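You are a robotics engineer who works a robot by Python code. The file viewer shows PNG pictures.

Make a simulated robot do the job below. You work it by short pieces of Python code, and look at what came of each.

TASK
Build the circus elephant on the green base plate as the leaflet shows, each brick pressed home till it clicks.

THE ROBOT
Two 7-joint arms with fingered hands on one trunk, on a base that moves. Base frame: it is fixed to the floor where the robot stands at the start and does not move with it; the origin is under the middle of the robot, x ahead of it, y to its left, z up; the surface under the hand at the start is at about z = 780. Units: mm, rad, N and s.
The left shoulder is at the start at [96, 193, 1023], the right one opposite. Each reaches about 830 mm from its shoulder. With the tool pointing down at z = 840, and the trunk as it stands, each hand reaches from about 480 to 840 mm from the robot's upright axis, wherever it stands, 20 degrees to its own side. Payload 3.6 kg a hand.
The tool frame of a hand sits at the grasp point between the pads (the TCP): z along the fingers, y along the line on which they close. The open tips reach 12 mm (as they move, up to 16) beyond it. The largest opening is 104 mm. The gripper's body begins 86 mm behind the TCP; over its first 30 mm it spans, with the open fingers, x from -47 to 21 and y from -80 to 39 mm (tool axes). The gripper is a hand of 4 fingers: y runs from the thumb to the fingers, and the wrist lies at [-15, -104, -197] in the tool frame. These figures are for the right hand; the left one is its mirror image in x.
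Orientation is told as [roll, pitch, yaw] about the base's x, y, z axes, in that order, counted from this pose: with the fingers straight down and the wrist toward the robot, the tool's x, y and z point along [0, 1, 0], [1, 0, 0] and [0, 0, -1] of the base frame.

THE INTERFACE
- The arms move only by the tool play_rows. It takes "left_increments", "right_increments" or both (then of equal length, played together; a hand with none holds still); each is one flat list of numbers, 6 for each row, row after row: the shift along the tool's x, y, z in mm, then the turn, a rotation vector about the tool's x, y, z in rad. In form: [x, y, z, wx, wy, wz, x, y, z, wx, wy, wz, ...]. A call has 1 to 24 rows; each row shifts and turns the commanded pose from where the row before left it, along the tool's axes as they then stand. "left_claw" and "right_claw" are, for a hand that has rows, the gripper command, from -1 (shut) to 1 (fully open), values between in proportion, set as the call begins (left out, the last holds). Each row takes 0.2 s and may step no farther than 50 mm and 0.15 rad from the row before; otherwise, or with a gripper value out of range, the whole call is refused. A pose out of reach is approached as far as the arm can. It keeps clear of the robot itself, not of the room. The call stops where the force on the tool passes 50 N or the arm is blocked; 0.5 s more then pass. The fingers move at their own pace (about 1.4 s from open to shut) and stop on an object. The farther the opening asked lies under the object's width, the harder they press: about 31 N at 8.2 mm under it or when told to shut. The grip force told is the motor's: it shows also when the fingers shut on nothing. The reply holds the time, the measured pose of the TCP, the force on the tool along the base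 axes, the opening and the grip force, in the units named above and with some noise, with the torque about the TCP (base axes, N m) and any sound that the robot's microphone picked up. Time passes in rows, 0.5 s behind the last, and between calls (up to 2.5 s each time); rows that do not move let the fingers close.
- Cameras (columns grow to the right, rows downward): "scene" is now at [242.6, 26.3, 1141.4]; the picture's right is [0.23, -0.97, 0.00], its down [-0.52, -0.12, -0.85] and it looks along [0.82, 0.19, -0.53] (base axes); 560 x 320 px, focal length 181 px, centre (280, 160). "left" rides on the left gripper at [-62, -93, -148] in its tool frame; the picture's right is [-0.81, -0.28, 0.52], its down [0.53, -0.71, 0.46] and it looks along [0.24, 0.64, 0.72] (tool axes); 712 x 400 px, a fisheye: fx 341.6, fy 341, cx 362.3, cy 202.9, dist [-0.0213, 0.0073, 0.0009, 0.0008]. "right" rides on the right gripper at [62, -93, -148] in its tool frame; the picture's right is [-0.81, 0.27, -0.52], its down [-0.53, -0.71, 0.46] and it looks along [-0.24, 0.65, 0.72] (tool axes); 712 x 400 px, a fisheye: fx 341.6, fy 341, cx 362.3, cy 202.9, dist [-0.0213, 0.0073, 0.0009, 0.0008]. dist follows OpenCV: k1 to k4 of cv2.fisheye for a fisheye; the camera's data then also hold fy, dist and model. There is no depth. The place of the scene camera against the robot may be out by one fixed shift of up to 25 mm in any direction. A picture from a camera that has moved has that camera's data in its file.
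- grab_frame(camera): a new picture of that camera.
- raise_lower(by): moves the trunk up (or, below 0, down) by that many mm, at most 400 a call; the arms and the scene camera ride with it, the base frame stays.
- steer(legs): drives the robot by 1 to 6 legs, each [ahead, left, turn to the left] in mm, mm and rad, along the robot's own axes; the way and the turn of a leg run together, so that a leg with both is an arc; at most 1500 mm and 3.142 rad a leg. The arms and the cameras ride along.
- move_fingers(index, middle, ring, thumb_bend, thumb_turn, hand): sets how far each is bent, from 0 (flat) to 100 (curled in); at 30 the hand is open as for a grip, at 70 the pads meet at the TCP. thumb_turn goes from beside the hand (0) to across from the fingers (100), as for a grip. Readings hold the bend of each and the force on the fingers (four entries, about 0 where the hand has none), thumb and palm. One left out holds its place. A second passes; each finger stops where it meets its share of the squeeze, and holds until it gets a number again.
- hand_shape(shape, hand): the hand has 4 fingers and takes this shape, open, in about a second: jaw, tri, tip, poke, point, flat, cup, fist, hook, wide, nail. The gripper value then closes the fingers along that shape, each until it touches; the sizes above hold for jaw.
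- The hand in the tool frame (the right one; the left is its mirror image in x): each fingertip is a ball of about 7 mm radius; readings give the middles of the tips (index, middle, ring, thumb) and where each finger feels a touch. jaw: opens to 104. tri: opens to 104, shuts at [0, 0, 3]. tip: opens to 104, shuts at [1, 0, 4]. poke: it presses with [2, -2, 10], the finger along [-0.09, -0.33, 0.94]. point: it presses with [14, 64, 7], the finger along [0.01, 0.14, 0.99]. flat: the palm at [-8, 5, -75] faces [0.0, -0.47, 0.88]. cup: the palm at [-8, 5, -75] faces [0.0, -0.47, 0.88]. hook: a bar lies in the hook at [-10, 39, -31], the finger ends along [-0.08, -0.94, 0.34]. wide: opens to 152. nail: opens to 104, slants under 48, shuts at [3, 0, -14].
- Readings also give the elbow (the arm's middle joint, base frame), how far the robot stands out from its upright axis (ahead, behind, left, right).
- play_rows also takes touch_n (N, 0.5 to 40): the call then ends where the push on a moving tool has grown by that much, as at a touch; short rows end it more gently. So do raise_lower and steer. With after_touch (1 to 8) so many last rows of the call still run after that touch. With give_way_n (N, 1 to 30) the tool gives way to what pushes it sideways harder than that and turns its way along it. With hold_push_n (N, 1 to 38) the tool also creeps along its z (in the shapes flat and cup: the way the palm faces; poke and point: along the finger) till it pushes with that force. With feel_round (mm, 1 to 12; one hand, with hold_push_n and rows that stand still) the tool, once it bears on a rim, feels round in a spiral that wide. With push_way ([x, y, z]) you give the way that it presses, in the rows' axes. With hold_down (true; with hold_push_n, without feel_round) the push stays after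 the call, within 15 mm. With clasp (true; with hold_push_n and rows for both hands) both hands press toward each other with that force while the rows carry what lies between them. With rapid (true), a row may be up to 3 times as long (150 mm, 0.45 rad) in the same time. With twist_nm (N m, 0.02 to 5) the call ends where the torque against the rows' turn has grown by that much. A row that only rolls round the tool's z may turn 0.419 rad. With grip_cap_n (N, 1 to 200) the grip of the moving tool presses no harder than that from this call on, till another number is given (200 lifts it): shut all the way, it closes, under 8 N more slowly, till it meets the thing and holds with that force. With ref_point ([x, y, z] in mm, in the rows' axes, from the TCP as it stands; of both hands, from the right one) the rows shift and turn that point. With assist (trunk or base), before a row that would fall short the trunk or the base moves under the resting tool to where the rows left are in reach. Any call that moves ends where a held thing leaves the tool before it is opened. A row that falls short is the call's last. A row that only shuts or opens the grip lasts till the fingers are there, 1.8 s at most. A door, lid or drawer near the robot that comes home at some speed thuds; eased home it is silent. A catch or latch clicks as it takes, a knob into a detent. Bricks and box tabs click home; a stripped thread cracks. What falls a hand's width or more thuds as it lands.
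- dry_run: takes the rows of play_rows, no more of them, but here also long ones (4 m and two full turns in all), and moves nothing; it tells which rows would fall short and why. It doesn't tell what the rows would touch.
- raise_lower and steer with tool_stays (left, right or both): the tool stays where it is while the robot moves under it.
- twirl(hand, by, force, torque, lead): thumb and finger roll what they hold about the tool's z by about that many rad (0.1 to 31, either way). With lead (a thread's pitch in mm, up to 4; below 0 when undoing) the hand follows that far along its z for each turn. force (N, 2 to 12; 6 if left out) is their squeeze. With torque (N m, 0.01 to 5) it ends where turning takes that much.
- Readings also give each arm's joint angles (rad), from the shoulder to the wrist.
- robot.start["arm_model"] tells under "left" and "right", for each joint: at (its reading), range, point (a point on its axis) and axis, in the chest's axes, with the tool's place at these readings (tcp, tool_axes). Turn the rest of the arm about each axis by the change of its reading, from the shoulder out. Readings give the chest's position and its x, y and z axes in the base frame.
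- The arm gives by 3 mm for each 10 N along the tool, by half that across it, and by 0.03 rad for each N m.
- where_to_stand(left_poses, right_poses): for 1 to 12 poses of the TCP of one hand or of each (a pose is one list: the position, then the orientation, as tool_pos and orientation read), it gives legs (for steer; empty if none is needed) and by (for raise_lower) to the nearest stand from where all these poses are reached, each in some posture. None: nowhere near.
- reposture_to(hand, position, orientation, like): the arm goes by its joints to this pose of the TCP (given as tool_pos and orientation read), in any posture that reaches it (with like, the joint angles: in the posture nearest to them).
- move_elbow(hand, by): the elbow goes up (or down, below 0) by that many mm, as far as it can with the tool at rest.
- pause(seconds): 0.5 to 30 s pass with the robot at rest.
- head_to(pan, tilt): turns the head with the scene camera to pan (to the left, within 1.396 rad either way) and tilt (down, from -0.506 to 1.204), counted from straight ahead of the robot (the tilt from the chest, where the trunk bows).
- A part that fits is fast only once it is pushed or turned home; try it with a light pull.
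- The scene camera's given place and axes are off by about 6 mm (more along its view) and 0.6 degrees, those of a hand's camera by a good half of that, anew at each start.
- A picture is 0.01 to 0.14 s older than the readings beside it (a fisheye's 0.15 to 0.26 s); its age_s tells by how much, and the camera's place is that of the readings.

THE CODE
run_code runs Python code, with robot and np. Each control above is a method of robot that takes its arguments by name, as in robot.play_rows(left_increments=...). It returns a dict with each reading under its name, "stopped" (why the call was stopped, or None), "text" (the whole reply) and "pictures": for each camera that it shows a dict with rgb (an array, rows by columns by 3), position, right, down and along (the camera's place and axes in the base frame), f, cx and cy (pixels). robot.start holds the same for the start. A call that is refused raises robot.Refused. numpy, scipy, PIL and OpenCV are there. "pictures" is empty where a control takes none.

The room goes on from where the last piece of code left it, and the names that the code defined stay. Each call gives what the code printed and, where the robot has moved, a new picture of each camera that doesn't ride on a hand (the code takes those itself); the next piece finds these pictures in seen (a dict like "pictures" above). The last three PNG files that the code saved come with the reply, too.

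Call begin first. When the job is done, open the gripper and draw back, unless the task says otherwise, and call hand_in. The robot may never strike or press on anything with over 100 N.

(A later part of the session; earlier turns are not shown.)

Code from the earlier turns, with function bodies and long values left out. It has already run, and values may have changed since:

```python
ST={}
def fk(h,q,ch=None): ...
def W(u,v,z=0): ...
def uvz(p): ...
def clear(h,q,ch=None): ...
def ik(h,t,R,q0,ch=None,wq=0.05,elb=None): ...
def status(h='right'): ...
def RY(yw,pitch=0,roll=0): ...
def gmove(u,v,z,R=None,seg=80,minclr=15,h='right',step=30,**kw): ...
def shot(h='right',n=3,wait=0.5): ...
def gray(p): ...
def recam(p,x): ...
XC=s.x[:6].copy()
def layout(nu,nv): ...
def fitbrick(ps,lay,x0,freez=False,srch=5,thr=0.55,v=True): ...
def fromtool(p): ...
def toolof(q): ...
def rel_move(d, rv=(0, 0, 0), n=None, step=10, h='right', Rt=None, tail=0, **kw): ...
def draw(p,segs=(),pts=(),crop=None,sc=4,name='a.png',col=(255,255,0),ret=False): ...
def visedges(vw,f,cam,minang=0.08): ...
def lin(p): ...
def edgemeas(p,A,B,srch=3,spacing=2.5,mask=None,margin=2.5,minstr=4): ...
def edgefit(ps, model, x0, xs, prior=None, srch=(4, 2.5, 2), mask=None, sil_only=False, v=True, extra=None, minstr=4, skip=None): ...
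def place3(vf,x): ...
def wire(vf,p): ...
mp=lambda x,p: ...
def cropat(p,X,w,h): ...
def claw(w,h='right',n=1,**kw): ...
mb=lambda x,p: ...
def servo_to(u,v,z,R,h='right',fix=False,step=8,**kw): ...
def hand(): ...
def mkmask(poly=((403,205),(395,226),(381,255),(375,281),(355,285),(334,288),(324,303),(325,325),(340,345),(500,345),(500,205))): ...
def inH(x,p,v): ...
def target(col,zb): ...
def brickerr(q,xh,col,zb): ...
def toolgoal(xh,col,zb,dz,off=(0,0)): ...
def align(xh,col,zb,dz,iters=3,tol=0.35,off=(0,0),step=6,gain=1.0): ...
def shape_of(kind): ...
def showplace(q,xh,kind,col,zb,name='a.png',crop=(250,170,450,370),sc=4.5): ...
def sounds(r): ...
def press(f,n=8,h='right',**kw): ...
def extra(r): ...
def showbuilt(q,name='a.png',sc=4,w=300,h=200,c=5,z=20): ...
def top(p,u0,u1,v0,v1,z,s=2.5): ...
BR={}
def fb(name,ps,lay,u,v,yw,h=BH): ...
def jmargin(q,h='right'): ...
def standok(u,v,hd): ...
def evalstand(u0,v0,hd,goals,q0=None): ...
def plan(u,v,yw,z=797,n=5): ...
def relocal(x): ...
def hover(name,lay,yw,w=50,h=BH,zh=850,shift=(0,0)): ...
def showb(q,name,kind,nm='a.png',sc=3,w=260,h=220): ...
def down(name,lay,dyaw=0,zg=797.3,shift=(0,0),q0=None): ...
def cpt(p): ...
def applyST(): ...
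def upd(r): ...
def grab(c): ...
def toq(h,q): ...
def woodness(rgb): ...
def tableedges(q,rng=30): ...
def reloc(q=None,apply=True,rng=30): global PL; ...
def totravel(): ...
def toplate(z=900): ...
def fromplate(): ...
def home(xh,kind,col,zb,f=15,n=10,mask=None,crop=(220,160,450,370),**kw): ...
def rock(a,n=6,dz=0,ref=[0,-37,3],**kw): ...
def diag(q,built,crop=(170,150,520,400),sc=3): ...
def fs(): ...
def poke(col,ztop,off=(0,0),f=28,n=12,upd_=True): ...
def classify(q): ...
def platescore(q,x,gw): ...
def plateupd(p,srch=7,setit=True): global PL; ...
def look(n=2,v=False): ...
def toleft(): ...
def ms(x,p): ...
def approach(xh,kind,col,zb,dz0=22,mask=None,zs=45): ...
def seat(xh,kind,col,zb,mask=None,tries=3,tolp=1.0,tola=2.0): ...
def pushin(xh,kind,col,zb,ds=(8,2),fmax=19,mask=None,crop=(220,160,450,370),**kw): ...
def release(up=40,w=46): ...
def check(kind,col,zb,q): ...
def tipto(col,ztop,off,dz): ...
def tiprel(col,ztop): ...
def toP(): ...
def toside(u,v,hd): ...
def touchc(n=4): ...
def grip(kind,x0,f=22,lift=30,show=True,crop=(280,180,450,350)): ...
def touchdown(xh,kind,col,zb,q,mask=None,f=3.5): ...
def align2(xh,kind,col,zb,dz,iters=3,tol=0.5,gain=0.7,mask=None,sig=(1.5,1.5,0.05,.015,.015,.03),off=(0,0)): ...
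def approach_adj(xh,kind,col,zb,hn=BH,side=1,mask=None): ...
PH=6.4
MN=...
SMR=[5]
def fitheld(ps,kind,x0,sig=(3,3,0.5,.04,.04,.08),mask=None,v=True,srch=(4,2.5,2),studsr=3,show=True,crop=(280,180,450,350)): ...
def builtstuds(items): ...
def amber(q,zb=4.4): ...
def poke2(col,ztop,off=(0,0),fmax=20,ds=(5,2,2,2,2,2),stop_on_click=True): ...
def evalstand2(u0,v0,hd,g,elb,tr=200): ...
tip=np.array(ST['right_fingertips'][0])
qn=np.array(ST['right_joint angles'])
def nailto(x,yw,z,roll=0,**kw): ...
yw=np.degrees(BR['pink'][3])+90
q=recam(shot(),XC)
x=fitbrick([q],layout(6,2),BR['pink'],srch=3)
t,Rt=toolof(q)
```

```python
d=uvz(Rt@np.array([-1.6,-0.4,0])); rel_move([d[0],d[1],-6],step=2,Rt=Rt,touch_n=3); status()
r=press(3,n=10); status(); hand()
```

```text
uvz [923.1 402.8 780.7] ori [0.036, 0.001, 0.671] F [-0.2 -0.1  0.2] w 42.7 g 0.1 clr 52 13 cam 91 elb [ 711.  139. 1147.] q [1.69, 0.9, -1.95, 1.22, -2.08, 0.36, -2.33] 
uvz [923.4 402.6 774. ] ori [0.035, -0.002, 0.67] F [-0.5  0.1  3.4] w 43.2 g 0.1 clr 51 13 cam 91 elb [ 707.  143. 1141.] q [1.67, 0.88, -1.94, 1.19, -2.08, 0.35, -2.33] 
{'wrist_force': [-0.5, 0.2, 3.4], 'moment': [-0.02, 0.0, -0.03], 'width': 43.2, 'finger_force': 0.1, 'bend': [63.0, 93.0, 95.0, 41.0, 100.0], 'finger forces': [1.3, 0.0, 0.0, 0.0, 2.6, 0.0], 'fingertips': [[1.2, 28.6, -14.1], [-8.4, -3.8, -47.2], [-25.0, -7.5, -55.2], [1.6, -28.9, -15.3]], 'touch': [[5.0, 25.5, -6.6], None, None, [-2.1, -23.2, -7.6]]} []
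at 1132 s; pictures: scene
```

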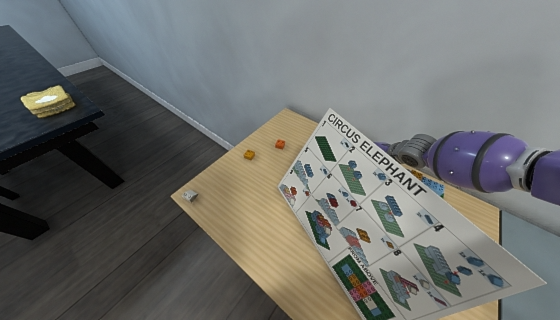

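```python
K62=('box',6,2,PH); K26P=('box',2,6,PH)
r=upd(robot.play_rows(right_increments=[0.]*6*6,right_claw=-1,grip_cap_n=5,hold_push_n=3)); hand()
rel_move([0,0,20],step=7); hand()
q=recam(shot(n=1),XC); gray(q); status()
SMR[0]=1
xh=fitheld([q],K26P,np.array([0,0,6.,np.radians(-2),0,0]),sig=(2,2,1,.15,.05,.08),mask=MN,crop=(220,150,480,370))
```

```text
{'wrist_force': [-3.0, -0.8, 5.0], 'moment': [-0.02, 0.02, 0.0], 'width': 27.5, 'finger_force': 4.8, 'bend': [71.0, 97.0, 99.0, 50.0, 100.0], 'finger forces': [7.7, 0.0, 0.1, 0.0, 9.1, 0.0], 'fingertips': [[2.0, 20.3, -14.4], [-8.5, -3.7, -53.2], [-24.8, -6.9, -61.1], [2.1, -22.9, -15.7]], 'touch': [[0.8, 14.6, -10.1], None, None, [-0.3, -17.6, -9.5]]} []
{'wrist_force': [0.5, 0.0, -0.5], 'moment': [-0.01, -0.01, 0.0], 'width': 26.9, 'finger_force': 4.3, 'bend': [71.0, 99.0, 100.0, 50.0, 100.0], 'finger forces': [4.5, 0.0, 0.0, 0.1, 4.4, 0.1], 'fingertips': [[3.6, 20.5, -14.4], [-9.0, -2.9, -57.1], [-25.2, -5.1, -63.7], [1.8, -22.3, -15.1]], 'touch': [[1.3, 14.9, -9.5], None, None, [-0.2, -16.1, -10.1]]} []
uvz [922.4 403.3 792.1] ori [0.034, 0.0, 0.671] F [-0.3 -0.7  0.1] w 26.9 g 5.8 clr 56 13 cam 91 elb [ 710.  130. 1151.] q [1.71, 0.92, -1.94, 1.25, -2.08, 0.39, -2.33] 
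held [0.15, 0.81, 3.39] rot deg [-5.25, -1.01, 1.21] studs 8 res [ 0.1  0.1  0.   0.8 -0.1  0.6 -0.1  0.4]
at 1136 s; pictures: scene, a.png
```

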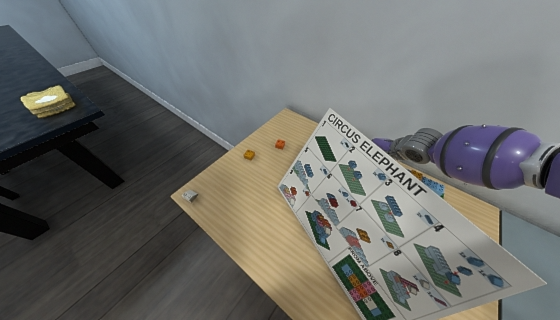

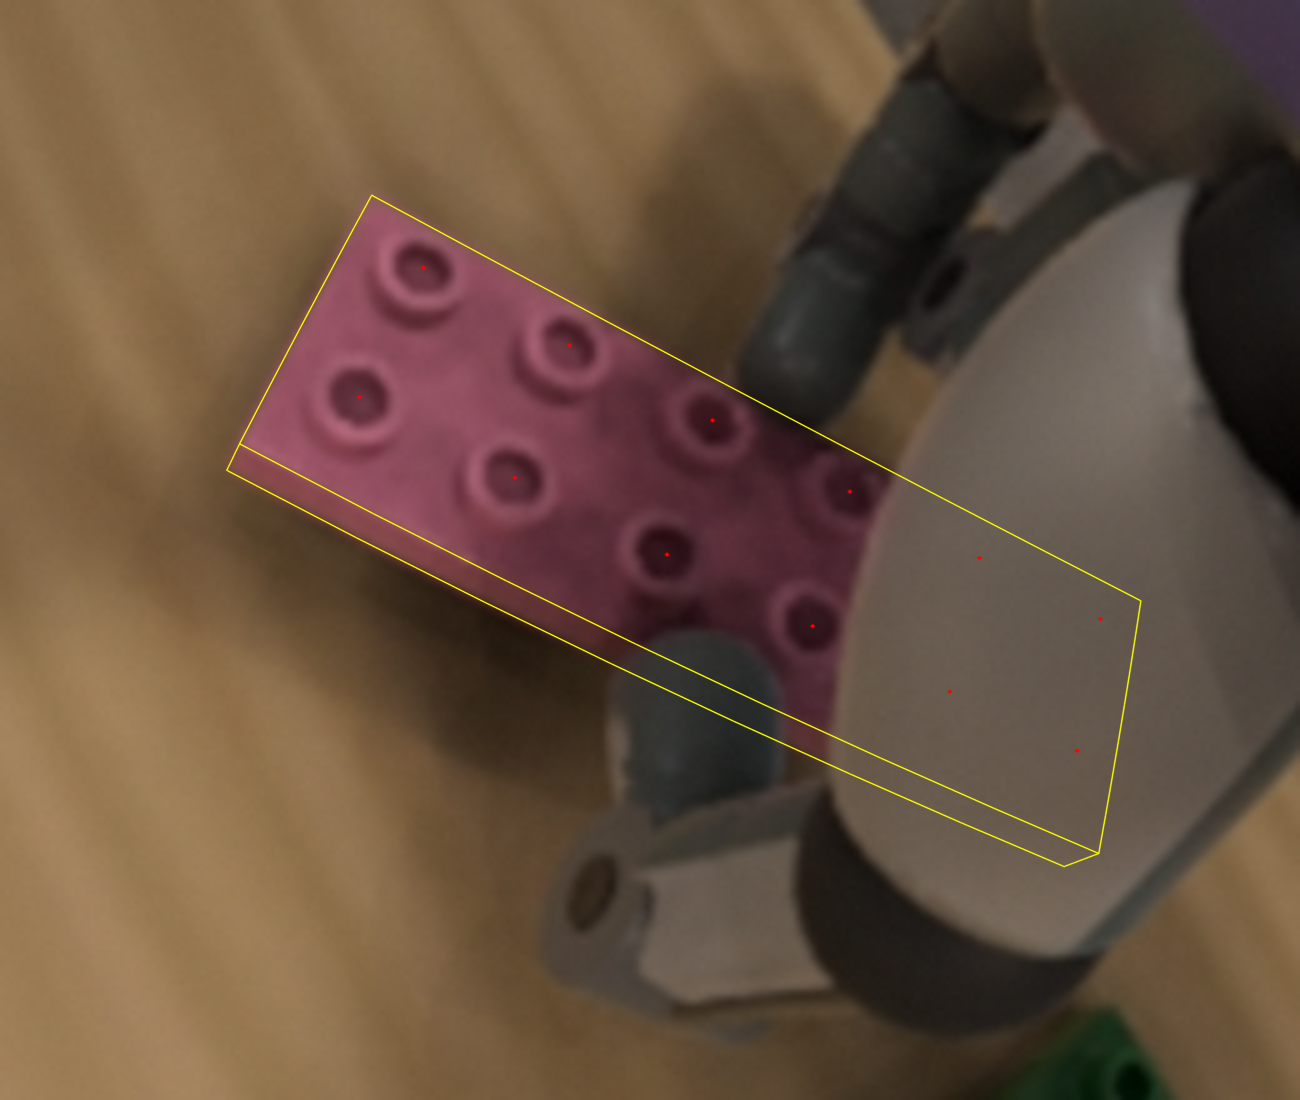

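```python
ok=gmove(915,390,885,RY(28,0,2),seg=100,minclr=30)
print(ST['right_width'],ST['right_finger forces'])
ok=ok and gmove(900,230,890,RY(-15,0,0),seg=100,minclr=30)
print(ST['right_width'],ST['right_finger forces'])
ok=ok and gmove(890,92,885,RY(-45,0,0),seg=100,minclr=30)
print(ST['right_width'],ST['right_finger forces'])
ok=ok and gmove(890,88,800,RY(-75,0,0),seg=100,minclr=30)
print(ST['right_width'],ST['right_finger forces'])
q=recam(shot(n=1),XC); gray(q)
xh=fitheld([q],K26P,xh,sig=(2,2,1,.15,.05,.08),mask=MN,crop=(120,50,560,400),show=False)
draw(q,wire((inH(xh,q,shape_of(K26P)[0][0]),shape_of(K26P)[0][1]),q),sc=2,name='r.png')
```

```text
uvz [913.3 390.4 885.5] ori [0.032, 0.0, 0.485] F [-0.4  0.5 -1.1] w 26.9 g 4.9 clr 61 13 cam 91 elb [ 704.   86. 1190.] q [1.86, 1.09, -1.84, 1.57, -2.21, 0.74, -2.09] 
26.9 [4.5, 0.1, 0.1, 0.0, 4.3, 0.0]
uvz [902.7 230.8 890.5] ori [-0.005, 0.002, -0.262] F [-0.7  0.7 -0.2] w 26.9 g 5.0 clr 84 10 cam 91 elb [ 665.   12. 1194.] q [1.79, 1.36, -1.78, 1.81, -2.4, 1.2, -1.45] 
26.9 [4.3, 0.1, 0.1, 0.0, 4.3, 0.0]
uvz [890.6  91.6 885.9] ori [0.002, 0.004, -0.781] F [-0.1 -0.2  0.5] w 27.0 g 5.3 clr 104 10 cam 91 elb [ 627.  -38. 1204.] q [1.73, 1.56, -1.76, 1.78, -2.33, 1.31, -1.2] 
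27.0 [4.5, 0.0, 0.0, 0.0, 4.5, 0.1]
uvz [887.8  88.2 800.6] ori [0.001, -0.002, -1.302] F [-0.1 -0.1  0.8] w 27.0 g 4.6 clr 96 9 cam 91 elb [ 677.   29. 1174.] q [1.65, 1.27, -1.9, 1.43, -2.12, 1.36, -0.74] 
27.0 [4.3, 0.0, 0.0, 0.1, 4.6, 0.0]
held [-0.39, 0.75, 2.87] rot deg [-10.65, -2.08, -0.81] studs 8 res [ 0.1 -0.1  0.3  0.4 -0.3  0.  -0.1  0.2]
at 1144 s; pictures: scene, r.png
```

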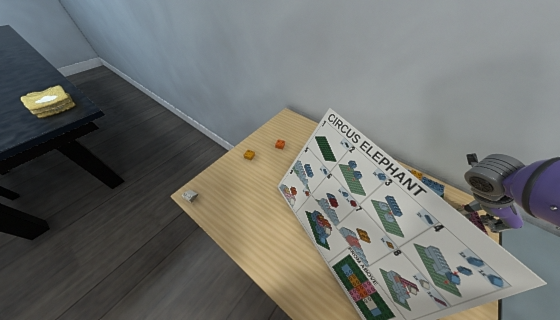

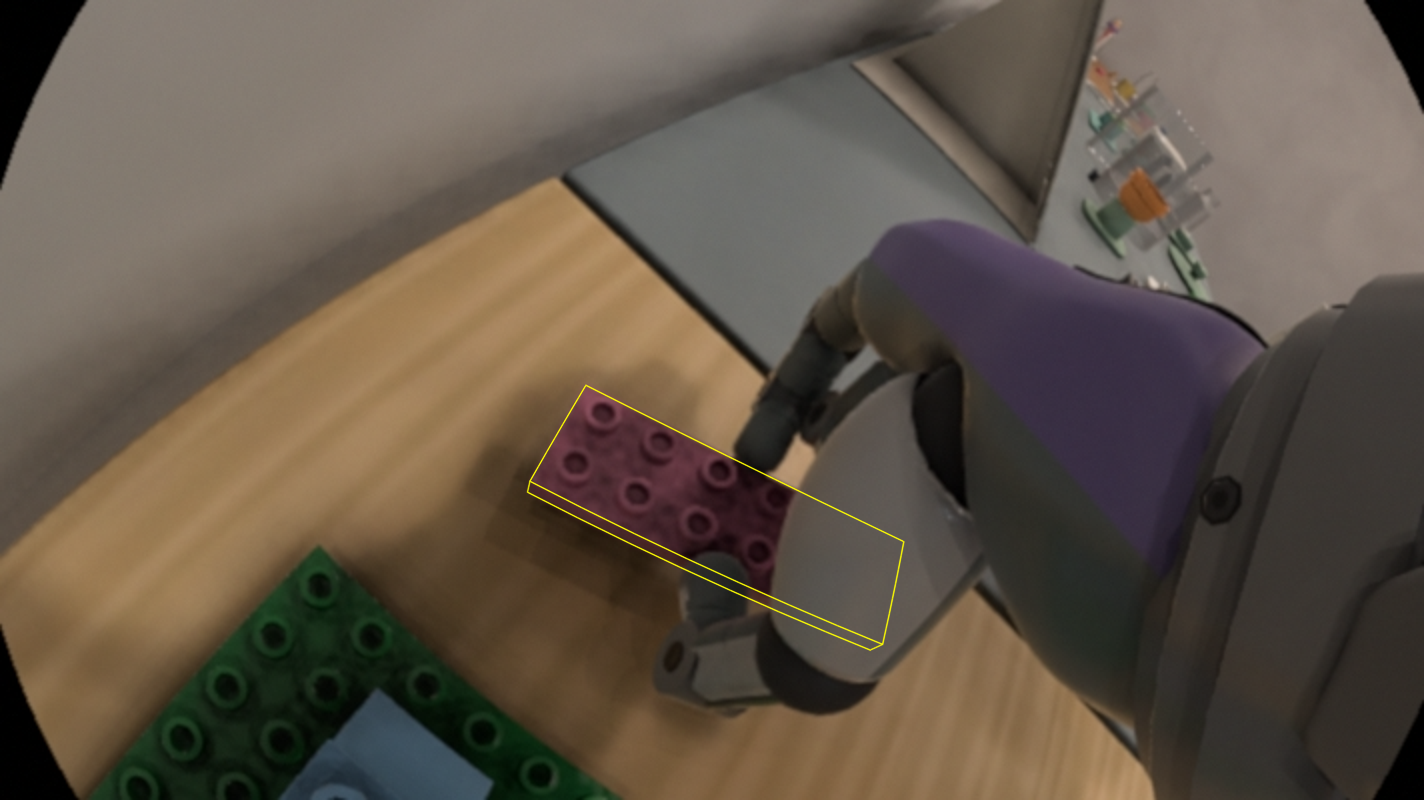

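```python
r=rel_move([0,-2,-16],step=6,touch_n=3); 
r=rel_move([0,0,-12],step=1.5,touch_n=2); status(); hand()
claw(43,n=3,grip_cap_n=5); fs()
r=rel_move([0,0,25],step=6,touch_n=4); fs()
ok=gmove(885,85,870,RY(-75),minclr=30)
ok=gmove(880,75,870,RY(15),minclr=30)
r=upd(robot.hand_shape(shape='tri',hand='right')); claw(104,n=3,grip_cap_n=10); hand()
q=recam(shot(),XC); gray(q)
BR['pink']=fitbrick([q],layout(6,2),[888,86,789,np.radians(15)],srch=6)
showb(q,'pink',K62,nm='a.png',sc=3,w=340,h=280)
```

```text
uvz [889.9  85.4 774.6] ori [0.001, -0.002, -1.302] F [-0.5  0.9  1. ] w 27.4 g 4.9 clr 93 9 cam 91 elb [ 675.   40. 1159.] q [1.59, 1.22, -1.91, 1.36, -2.12, 1.29, -0.72] stopped in row 8 (right hand): the force on the tool changed by as much as was asked; the commanded pose now lies on the row's line, as far along as the tool got
{'wrist_force': [-0.2, 1.0, 1.0], 'moment': [0.02, 0.01, -0.01], 'width': 27.4, 'finger_force': 4.9, 'bend': [71.0, 99.0, 100.0, 50.0, 100.0], 'finger forces': [5.4, 0.0, 0.0, 0.0, 5.7, 0.0], 'fingertips': [[1.5, 20.7, -14.1], [-9.0, -2.9, -57.1], [-25.2, -5.1, -63.7], [0.9, -22.2, -14.9]], 'touch': [[0.2, 14.6, -10.3], None, None, [-1.2, -16.7, -9.5]]} []
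[0.0, 0.0, 0.1, 0.0, 0.0, 0.0] [-0.1, 0.3, 0.4] None
[0.0, 0.0, 0.2, 0.0, 0.0, 0.1] [0.1, 1.8, -0.2] None
uvz [884.   85.4 869.2] ori [0.002, -0.002, -1.309] F [ 0.1 -0.6  0.2] w 43.7 g 0.0 clr 110 9 cam 91 elb [ 661.   -1. 1193.] q [1.75, 1.4, -1.8, 1.6, -2.13, 1.54, -0.81] 
uvz [879.5  74.7 870.7] ori [-0.003, -0.004, 0.26] F [ 0.1 -1.2 -0.2] w 43.7 g 0.0 clr 135 13 cam 91 elb [ 570.  -81. 1228.] q [1.57, 1.8, -1.77, 1.75, -2.15, 0.42, -2.32] 
{'wrist_force': [1.0, 0.2, -0.3], 'moment': [0.01, -0.01, 0.02], 'width': 96.6, 'finger_force': 0.0, 'bend': [31.0, 30.0, 95.0, 34.0, 97.0], 'finger forces': [0.1, 0.1, 0.0, 0.1, 0.0, 0.1], 'fingertips': [[9.1, 58.2, 3.1], [-8.1, 58.7, 2.9], [-24.6, -6.9, -55.9], [0.1, -59.1, 2.2]]} []
fit [887.69, 87.39, 789.0] yaw 16.94 n 12 rms 0.18
at 1159 s; pictures: scene, a.png
```

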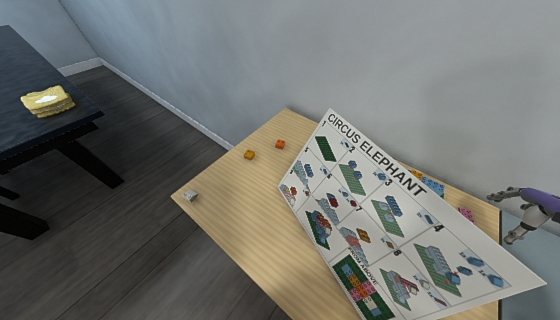

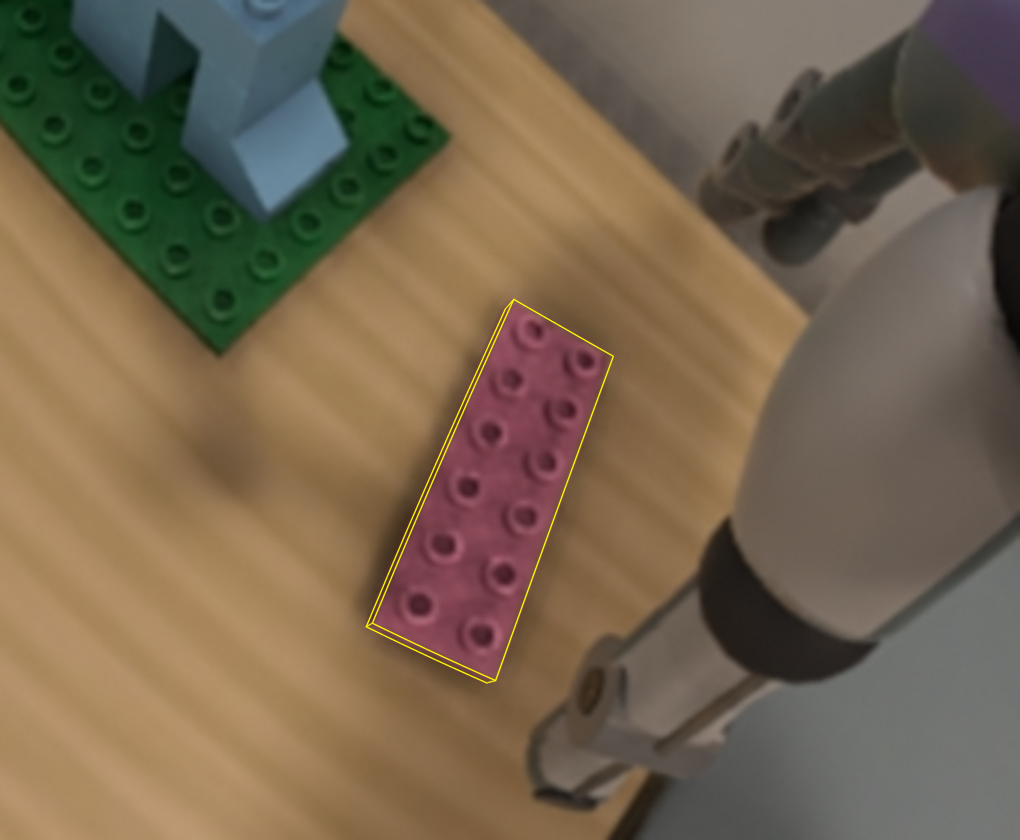

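```python
claw(104,n=5,grip_cap_n=10); hand()
def endto(x,z,sx=0.3,sy=0,**kw):
    R=RY(np.degrees(x[3])); t_=W(x[0],x[1],0)-R@np.array([sx,sy,0]); c=uvz(t_)
    return servo_to(c[0],c[1],z,R,**kw)
endto(BR['pink'],820,step=10,touch_n=3); status()
q=recam(shot(),XC); gray(q); BR['pink']=fitbrick([q],layout(6,2),BR['pink'],srch=3)
endto(BR['pink'],802,step=4,touch_n=3); status()
q=recam(shot(),XC); gray(q); BR['pink']=x=fitbrick([q],layout(6,2),BR['pink'],srch=3); t,Rt=toolof(q); print(uvz(t),Rt.T@(W(x[0],x[1],782)-t)); hand()
showb(q,'pink',K62,nm='a.png',sc=3,w=340,h=300)
```

```text
{'wrist_force': [0.8, -0.2, -0.4], 'moment': [-0.02, -0.01, 0.02], 'width': 96.6, 'finger_force': 0.1, 'bend': [31.0, 30.0, 95.0, 34.0, 97.0], 'finger forces': [0.0, 0.0, 0.0, 0.0, 0.0, 0.0], 'fingertips': [[9.1, 58.2, 3.1], [-8.1, 58.7, 2.9], [-24.6, -6.9, -55.9], [0.1, -59.1, 2.2]]} []
uvz [891.9  86.4 820.7] ori [0.001, -0.001, 0.293] F [-0.6  0.7  0.3] w 96.6 g 0.0 clr 109 10 cam 91 elb [ 606.  -59. 1210.] q [1.54, 1.65, -1.86, 1.6, -2.3, 0.29, -2.15] 
fit [889.07, 86.35, 789.0] yaw 17.07 n 12 rms 0.83
uvz [891.1  87.6 801.7] ori [0.001, 0.001, 0.293] F [-0.9 -0.8 -0.5] w 96.6 g 0.1 clr 100 10 cam 91 elb [ 610.  -52. 1204.] q [1.52, 1.61, -1.91, 1.56, -2.43, 0.25, -2.01] 
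fit [891.5, 87.63, 789.0] yaw 17.16 n 11 rms 0.43
[890.3  88.8 804.6] [-1.5  0.8 22.6]
{'wrist_force': [0.5, 0.4, 0.3], 'moment': [0.03, 0.01, 0.01], 'width': 96.6, 'finger_force': 0.1, 'bend': [31.0, 30.0, 95.0, 34.0, 97.0], 'finger forces': [0.1, 0.1, 0.0, 0.1, 0.0, 0.0], 'fingertips': [[9.1, 58.2, 3.1], [-8.1, 58.7, 2.9], [-24.6, -6.9, -55.9], [0.1, -59.1, 2.2]]} []
at 1169 s; pictures: scene, a.png
```

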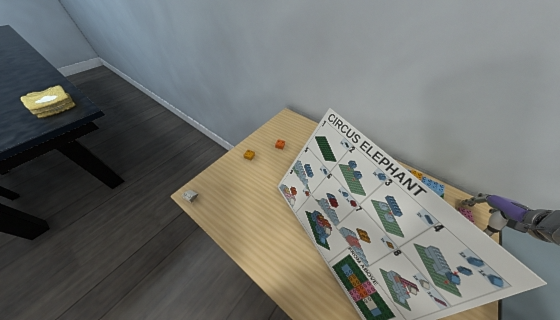

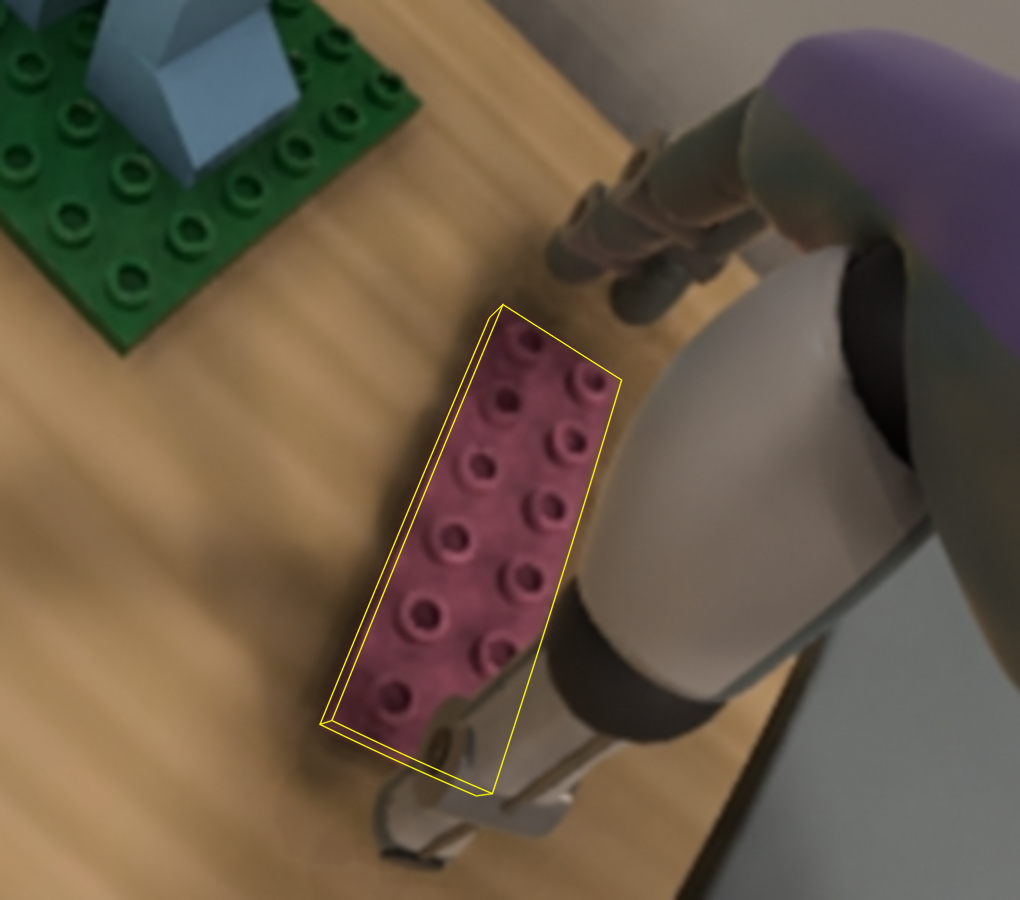

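```python
r=upd(robot.move_fingers(index=27,middle=26,thumb_bend=29,hand='right')); hand()
q=recam(shot(),XC); gray(q); BR['pink']=x=fitbrick([q],layout(6,2),BR['pink'],srch=3); t,Rt=toolof(q); o=Rt.T@(W(x[0],x[1],782)-t); print(uvz(t),o)
showb(q,'pink',K62,nm='a.png',sc=3,w=340,h=300)
```

```text
{'wrist_force': [-0.3, -1.0, 0.7], 'moment': [0.0, 0.05, 0.03], 'width': 109.5, 'finger_force': 0.2, 'bend': [27.0, 26.0, 95.0, 26.0, 97.0], 'finger forces': [0.0, 0.1, 0.0, 0.1, 0.0, 0.0], 'fingertips': [[7.5, 62.4, 1.5], [-11.6, 65.3, 2.7], [-24.6, -6.9, -55.9], [0.4, -61.0, 0.7]]} []
fit [891.29, 87.63, 789.0] yaw 17.07 n 10 rms 0.29
[890.3  88.7 804.6] [-1.4  0.6 22.6]
at 1172 s; pictures: scene, a.png
```

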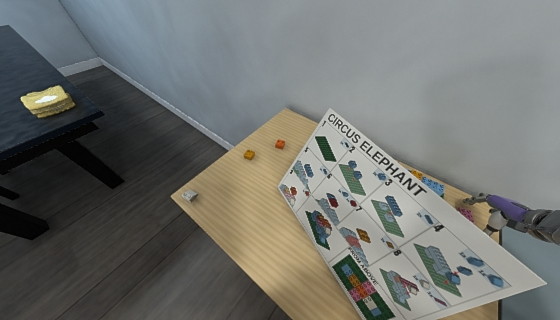

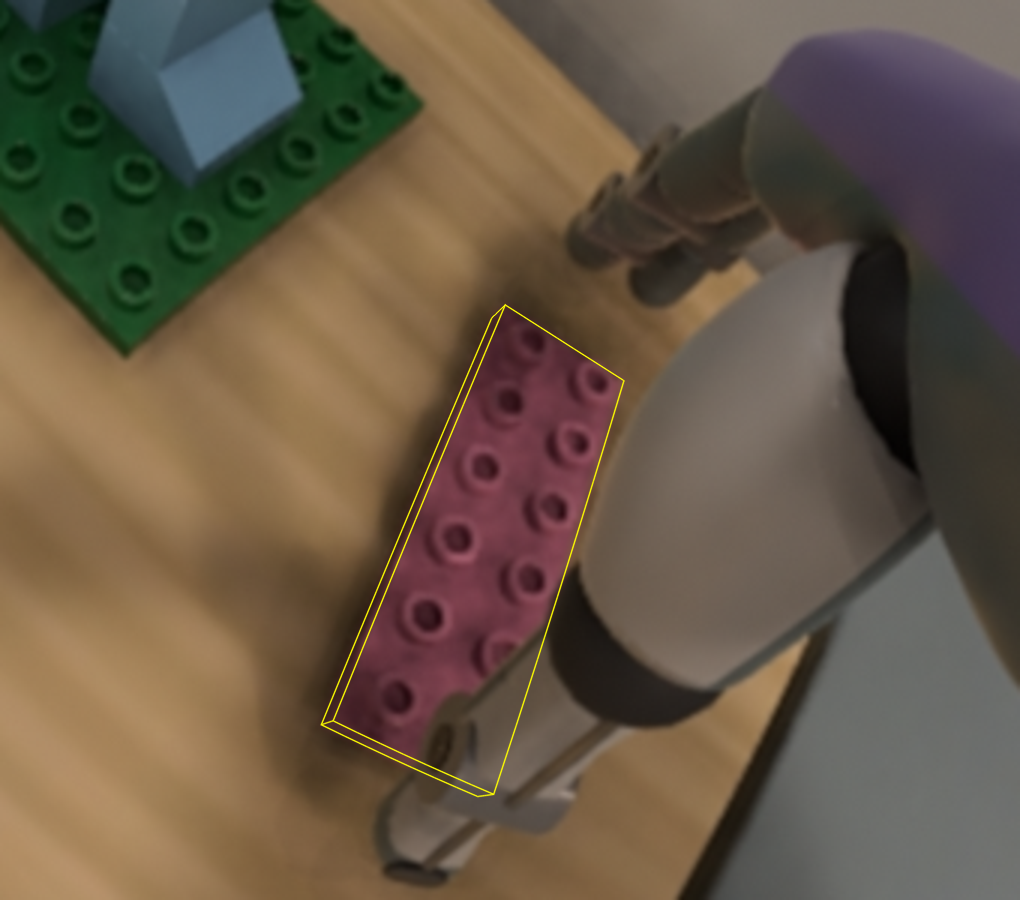

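```python
d=uvz(Rt@np.array([-1.7,0,0])); r=rel_move([d[0],d[1],-8],step=2,Rt=Rt,touch_n=3); status(); fs()
r=rel_move([0,0,-10],step=1,touch_n=2.5); status(); hand()
q=recam(shot(),XC); gray(q); BR['pink']=x=fitbrick([q],layout(6,2),BR['pink'],srch=3); t,Rt=toolof(q); o=Rt.T@(W(x[0],x[1],782)-t); print(uvz(t),o)
showb(q,'pink',K62,nm='a.png',sc=3,w=340,h=300)
```

```text
uvz [890.6  87.5 793.7] ori [0.001, -0.001, 0.293] F [ 0.1  0.3 -0.1] w 109.7 g 0.0 clr 95 10 cam 91 elb [ 617.  -45. 1199.] q [1.51, 1.59, -1.92, 1.54, -2.49, 0.23, -1.94] 
[0.1, 0.1, 0.1, 0.1, 0.0, 0.0] [0.2, 0.3, -0.1] None
uvz [891.4  86.5 791.3] ori [0.001, -0.001, 0.291] F [ 0.2 -0.  -0.4] w 109.7 g 0.0 clr 93 10 cam 91 elb [ 618.  -49. 1199.] q [1.51, 1.58, -1.93, 1.53, -2.53, 0.22, -1.89] stopped in row 6 (right hand): the force on the tool changed by as much as was asked; the commanded pose now lies on the row's line, as far along as the tool got
{'wrist_force': [0.2, -0.1, -0.4], 'moment': [-0.05, 0.03, 0.01], 'width': 109.7, 'finger_force': 0.0, 'bend': [27.0, 26.0, 95.0, 24.0, 97.0], 'finger forces': [0.0, 0.0, 0.2, 0.0, 0.1, 0.1], 'fingertips': [[7.5, 62.4, 1.5], [-11.9, 66.0, 3.3], [-24.6, -6.9, -55.9], [0.3, -62.9, 0.5]]} []
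fit [891.82, 86.85, 789.0] yaw 17.22 n 10 rms 0.24
[891.8  86.  791.4] [0.8 0.3 9.4]
at 1176 s; pictures: scene, a.png
```

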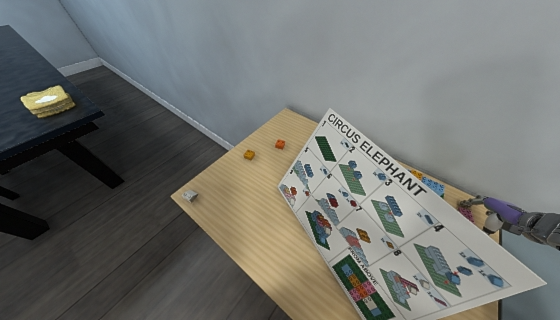

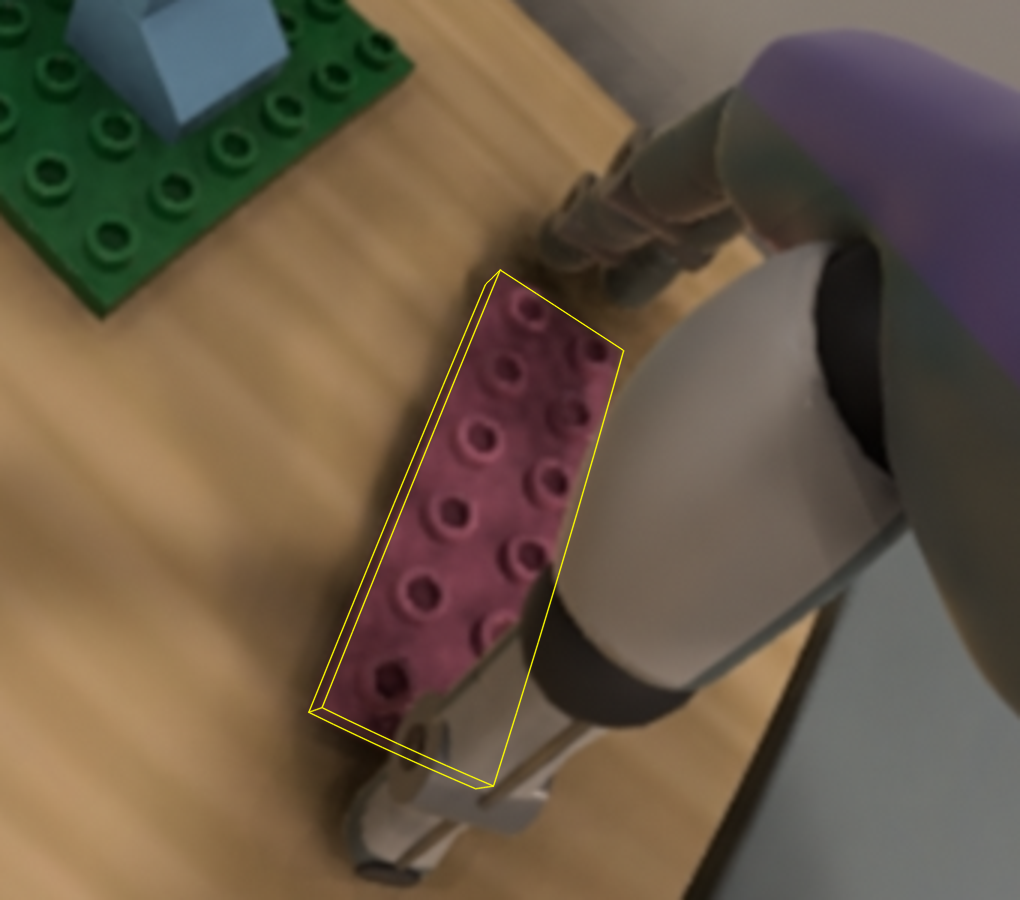

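```python
r=upd(robot.play_rows(right_increments=[0.]*6*6,right_claw=-1,grip_cap_n=5,hold_push_n=3)); status(); hand()
q=recam(shot(n=1),XC); gray(q); t,Rt=toolof(q); print(uvz(t)); hand()
draw(q,crop=(220,100,500,400),sc=3.5)
```

```text
uvz [892.   85.8 792.4] ori [0.003, -0.004, 0.294] F [ 0.7 -0.2  5.3] w 91.8 g 4.9 clr 93 10 cam 91 elb [ 618.  -49. 1199.] q [1.51, 1.58, -1.92, 1.52, -2.5, 0.22, -1.92] 
{'wrist_force': [0.6, -0.4, 5.3], 'moment': [-0.02, -0.14, 0.01], 'width': 91.8, 'finger_force': 4.9, 'bend': [35.0, 35.0, 99.0, 35.0, 98.0], 'finger forces': [2.2, 4.6, 0.0, 0.0, 4.5, 0.0], 'fingertips': [[9.2, 53.3, 4.8], [-8.8, 53.7, 4.1], [-25.9, -6.5, -62.4], [-0.1, -53.6, 2.9]], 'touch': [[8.8, 48.0, 6.4], [-10.8, 51.6, 10.2], None, [0.2, -48.5, 4.9]]} []
[892.1  85.3 792.3]
{'wrist_force': [-0.3, -0.4, 4.0], 'moment': [-0.07, -0.16, -0.02], 'width': 91.8, 'finger_force': 4.9, 'bend': [35.0, 35.0, 100.0, 35.0, 98.0], 'finger forces': [2.1, 4.5, 0.1, 0.1, 4.5, 0.1], 'fingertips': [[9.2, 53.3, 4.8], [-8.8, 53.7, 4.1], [-25.9, -6.4, -63.8], [-0.1, -53.6, 2.9]], 'touch': [[9.6, 48.3, 6.4], [-11.3, 52.0, 10.2], None, [0.3, -48.6, 4.6]]} []
at 1178 s; pictures: scene, a.png
```

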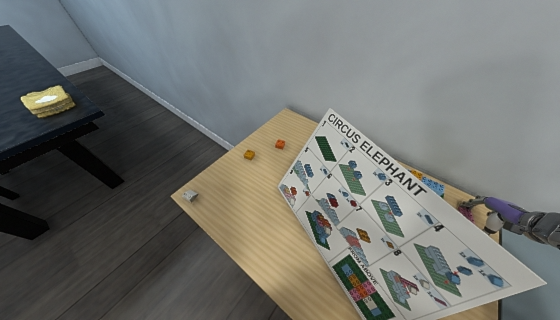

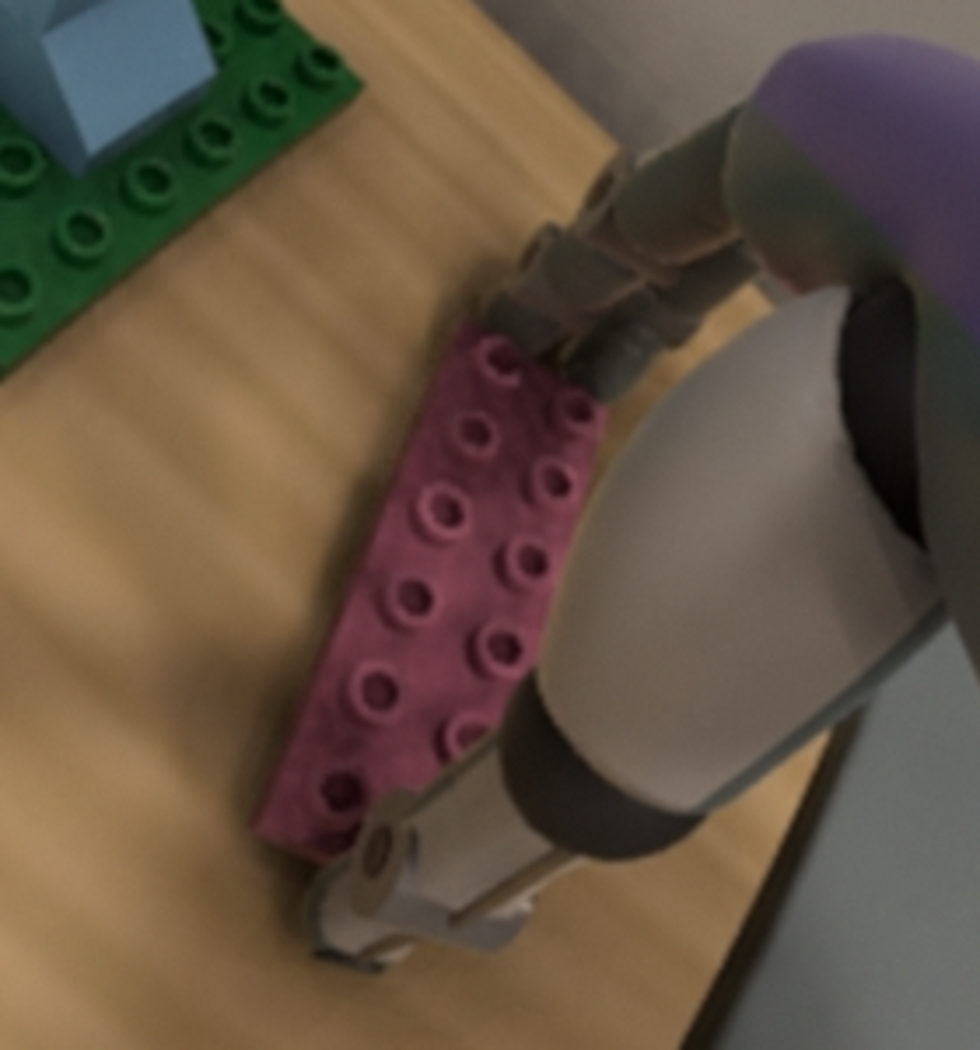

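```python
r=rel_move([0,0,2.5],n=3,tail=2); hand()
r=rel_move([0,0,12],step=2); hand()
q=recam(shot(n=2),XC); gray(q); t,Rt=toolof(q); print(uvz(t)); hand()
SMR[0]=3
MT=mkmask(poly=((440,190),(410,210),(392,232),(378,262),(373,292),(362,308),(338,325),(325,330),(308,350),(305,372),(325,385),(520,385),(520,190)))
xh=fitheld([q],K62,np.array([0,0.5,-12.,0,0,0]),sig=(2,2,2,.1,.05,.05),mask=MT,crop=(260,130,480,400))
```

```text
{'wrist_force': [0.2, -0.5, 2.2], 'moment': [-0.03, 0.0, 0.04], 'width': 91.8, 'finger_force': 4.7, 'bend': [35.0, 35.0, 100.0, 35.0, 98.0], 'finger forces': [2.1, 2.5, 0.1, 0.1, 3.9, 0.0], 'fingertips': [[9.2, 53.3, 4.8], [-8.8, 53.7, 4.1], [-25.4, -5.0, -64.2], [-0.1, -53.6, 2.9]], 'touch': [[9.0, 48.0, 7.1], [-8.2, 47.0, 6.9], None, [0.3, -48.9, 6.0]]} []
{'wrist_force': [0.0, -0.6, -0.5], 'moment': [0.02, 0.0, -0.03], 'width': 77.5, 'finger_force': 0.0, 'bend': [40.0, 42.0, 95.0, 40.0, 99.0], 'finger forces': [0.0, 0.1, 0.0, 0.0, 0.0, 0.1], 'fingertips': [[8.8, 46.2, 4.6], [-9.5, 42.9, 4.7], [-25.3, -7.5, -54.8], [0.3, -46.6, 3.0]]} []
[890.3  86.8 803. ]
{'wrist_force': [-0.5, 0.0, 0.1], 'moment': [0.01, 0.01, 0.01], 'width': 61.1, 'finger_force': 0.1, 'bend': [46.0, 49.0, 95.0, 46.0, 99.0], 'finger forces': [0.0, 0.0, 0.0, 0.0, 0.0, 0.1], 'fingertips': [[7.5, 37.7, 4.2], [-8.5, 34.4, 4.3], [-25.3, -7.5, -54.8], [-0.1, -40.4, 2.9]]} []
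held [-0.1, 0.07, -11.48] rot deg [-5.43, -0.51, -2.46] studs 0 res []
at 1182 s; pictures: scene, a.png
```

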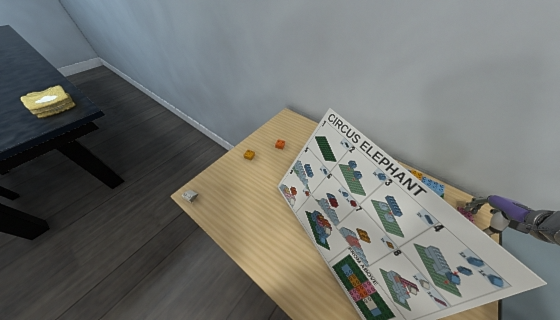

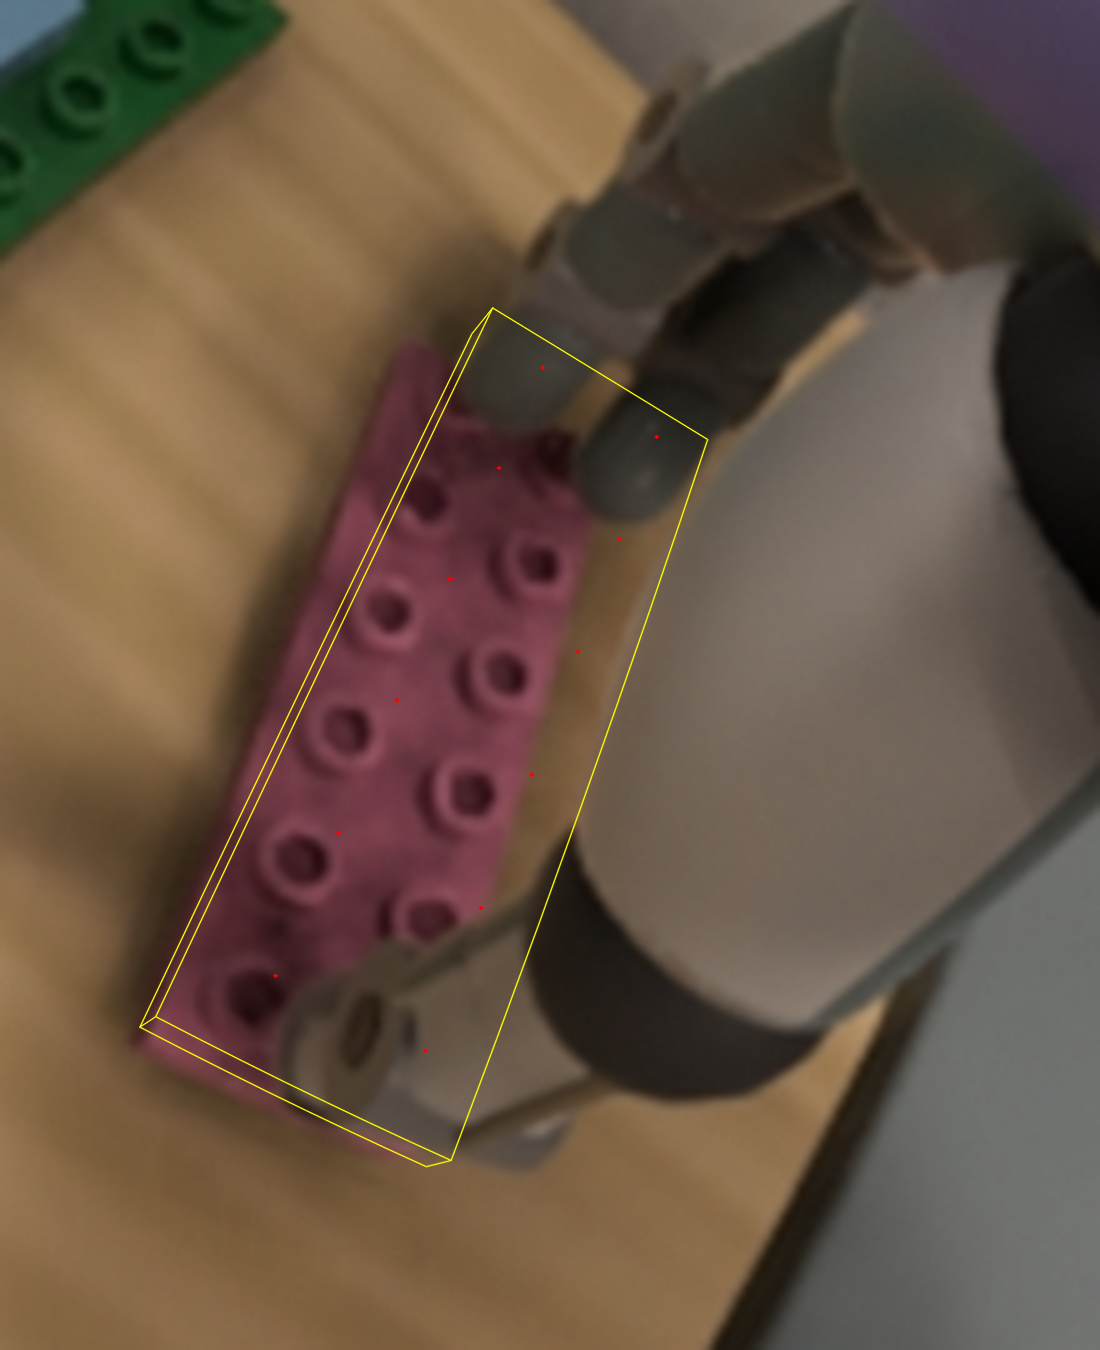

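```python
rel_move([0,0,50],step=10,touch_n=4)
ok=gmove(890,85,860,RY(-30),minclr=30)
r=upd(robot.hand_shape(shape='nail',hand='right')); claw(43,n=3,grip_cap_n=5)
ok=gmove(890,80,840,RY(-73),minclr=30)
q=recam(shot(),XC); gray(q); BR['pink']=fitbrick([q],layout(6,2),BR['pink'],srch=6)
showb(q,'pink',K62,nm='a.png',sc=3,w=340,h=280)
qn=np.array(ST['right_joint angles'])
for g in [(908,215,848,-87,0,0),(908,215,880,-87,0,0),(908,215,848,-80,0,0),(908,215,848,-87,0,8),(908,215,848,-87,0,-8),(908,239,852,-87,0,0)]:
    for el in (None,1190):
        qp,e=ik('right',W(*g[:3]),RY(*g[3:]),qn,elb=el); c=clear('right',qp); print(g,el,round(e,1),round(c.min()),c.argmin(),np.round(qp,2).tolist(),uvz(fk('right',qp)[2][3]).round())
```

```text
uvz [890.5  84.3 858.6] ori [-0.005, -0.005, -0.53] F [-0.4 -0.4 -0.2] w 0.0 g 4.5 clr 98 10 cam 91 elb [ 618.  -46. 1209.] q [1.57, 1.6, -1.71, 1.78, -2.44, 1.07, -1.33] 
uvz [890.2  80.  842.2] ori [-0.001, 0.0, -1.273] F [-0.  -0.2  0.4] w 42.1 g 0.0 clr 104 9 cam 91 elb [ 662.    2. 1184.] q [1.64, 1.36, -1.77, 1.53, -2.16, 1.45, -0.83] 
fit [887.49, 85.02, 789.0] yaw 19.93 n 8 rms 0.1
(908, 215, 848, -87, 0, 0) None 0.0 72 4 [1.68, 0.96, -1.68, 1.21, -2.0, 1.7, -0.62] [ 709.  120. 1157.]
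(908, 215, 848, -87, 0, 0) 1190 0.0 93 4 [1.9, 0.92, -2.08, 1.21, -1.79, 1.55, -0.57] [ 716.  135. 1190.]
(908, 215, 880, -87, 0, 0) None 0.0 82 4 [1.74, 1.0, -1.67, 1.27, -1.99, 1.77, -0.63] [ 709.  111. 1171.]
(908, 215, 880, -87, 0, 0) 1190 0.0 94 4 [1.87, 0.98, -1.89, 1.27, -1.88, 1.69, -0.6] [ 713.  117. 1190.]
(908, 215, 848, -80, 0, 0) None 0.0 75 4 [1.69, 0.99, -1.7, 1.29, -2.05, 1.66, -0.68] [ 707.  110. 1160.]
(908, 215, 848, -80, 0, 0) 1190 0.0 94 4 [1.9, 0.96, -2.05, 1.29, -1.88, 1.54, -0.63] [ 714.  123. 1190.]
(908, 215, 848, -87, 0, 8) None 0.0 75 4 [1.67, 1.02, -1.69, 1.36, -2.09, 1.66, -0.45] [ 705.  103. 1158.]
(908, 215, 848, -87, 0, 8) 1190 0.0 88 9 [1.89, 0.98, -2.05, 1.36, -1.93, 1.54, -0.39] [ 713.  117. 1190.]
(908, 215, 848, -87, 0, -8) None 0.0 67 4 [1.68, 0.88, -1.66, 1.02, -1.93, 1.74, -0.81] [ 712.  144. 1152.]
(908, 215, 848, -87, 0, -8) 1190 0.0 92 4 [1.92, 0.82, -2.17, 1.02, -1.61, 1.56, -0.77] [ 720.  163. 1190.]
(908, 239, 852, -87, 0, 0) None 0.0 69 4 [1.69, 0.9, -1.67, 1.17, -1.99, 1.73, -0.61] [ 712.  139. 1155.]
(908, 239, 852, -87, 0, 0) 1190 0.0 92 4 [1.91, 0.86, -2.07, 1.17, -1.76, 1.57, -0.56] [ 719.  154. 1190.]
at 1195 s; pictures: scene, a.png
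```

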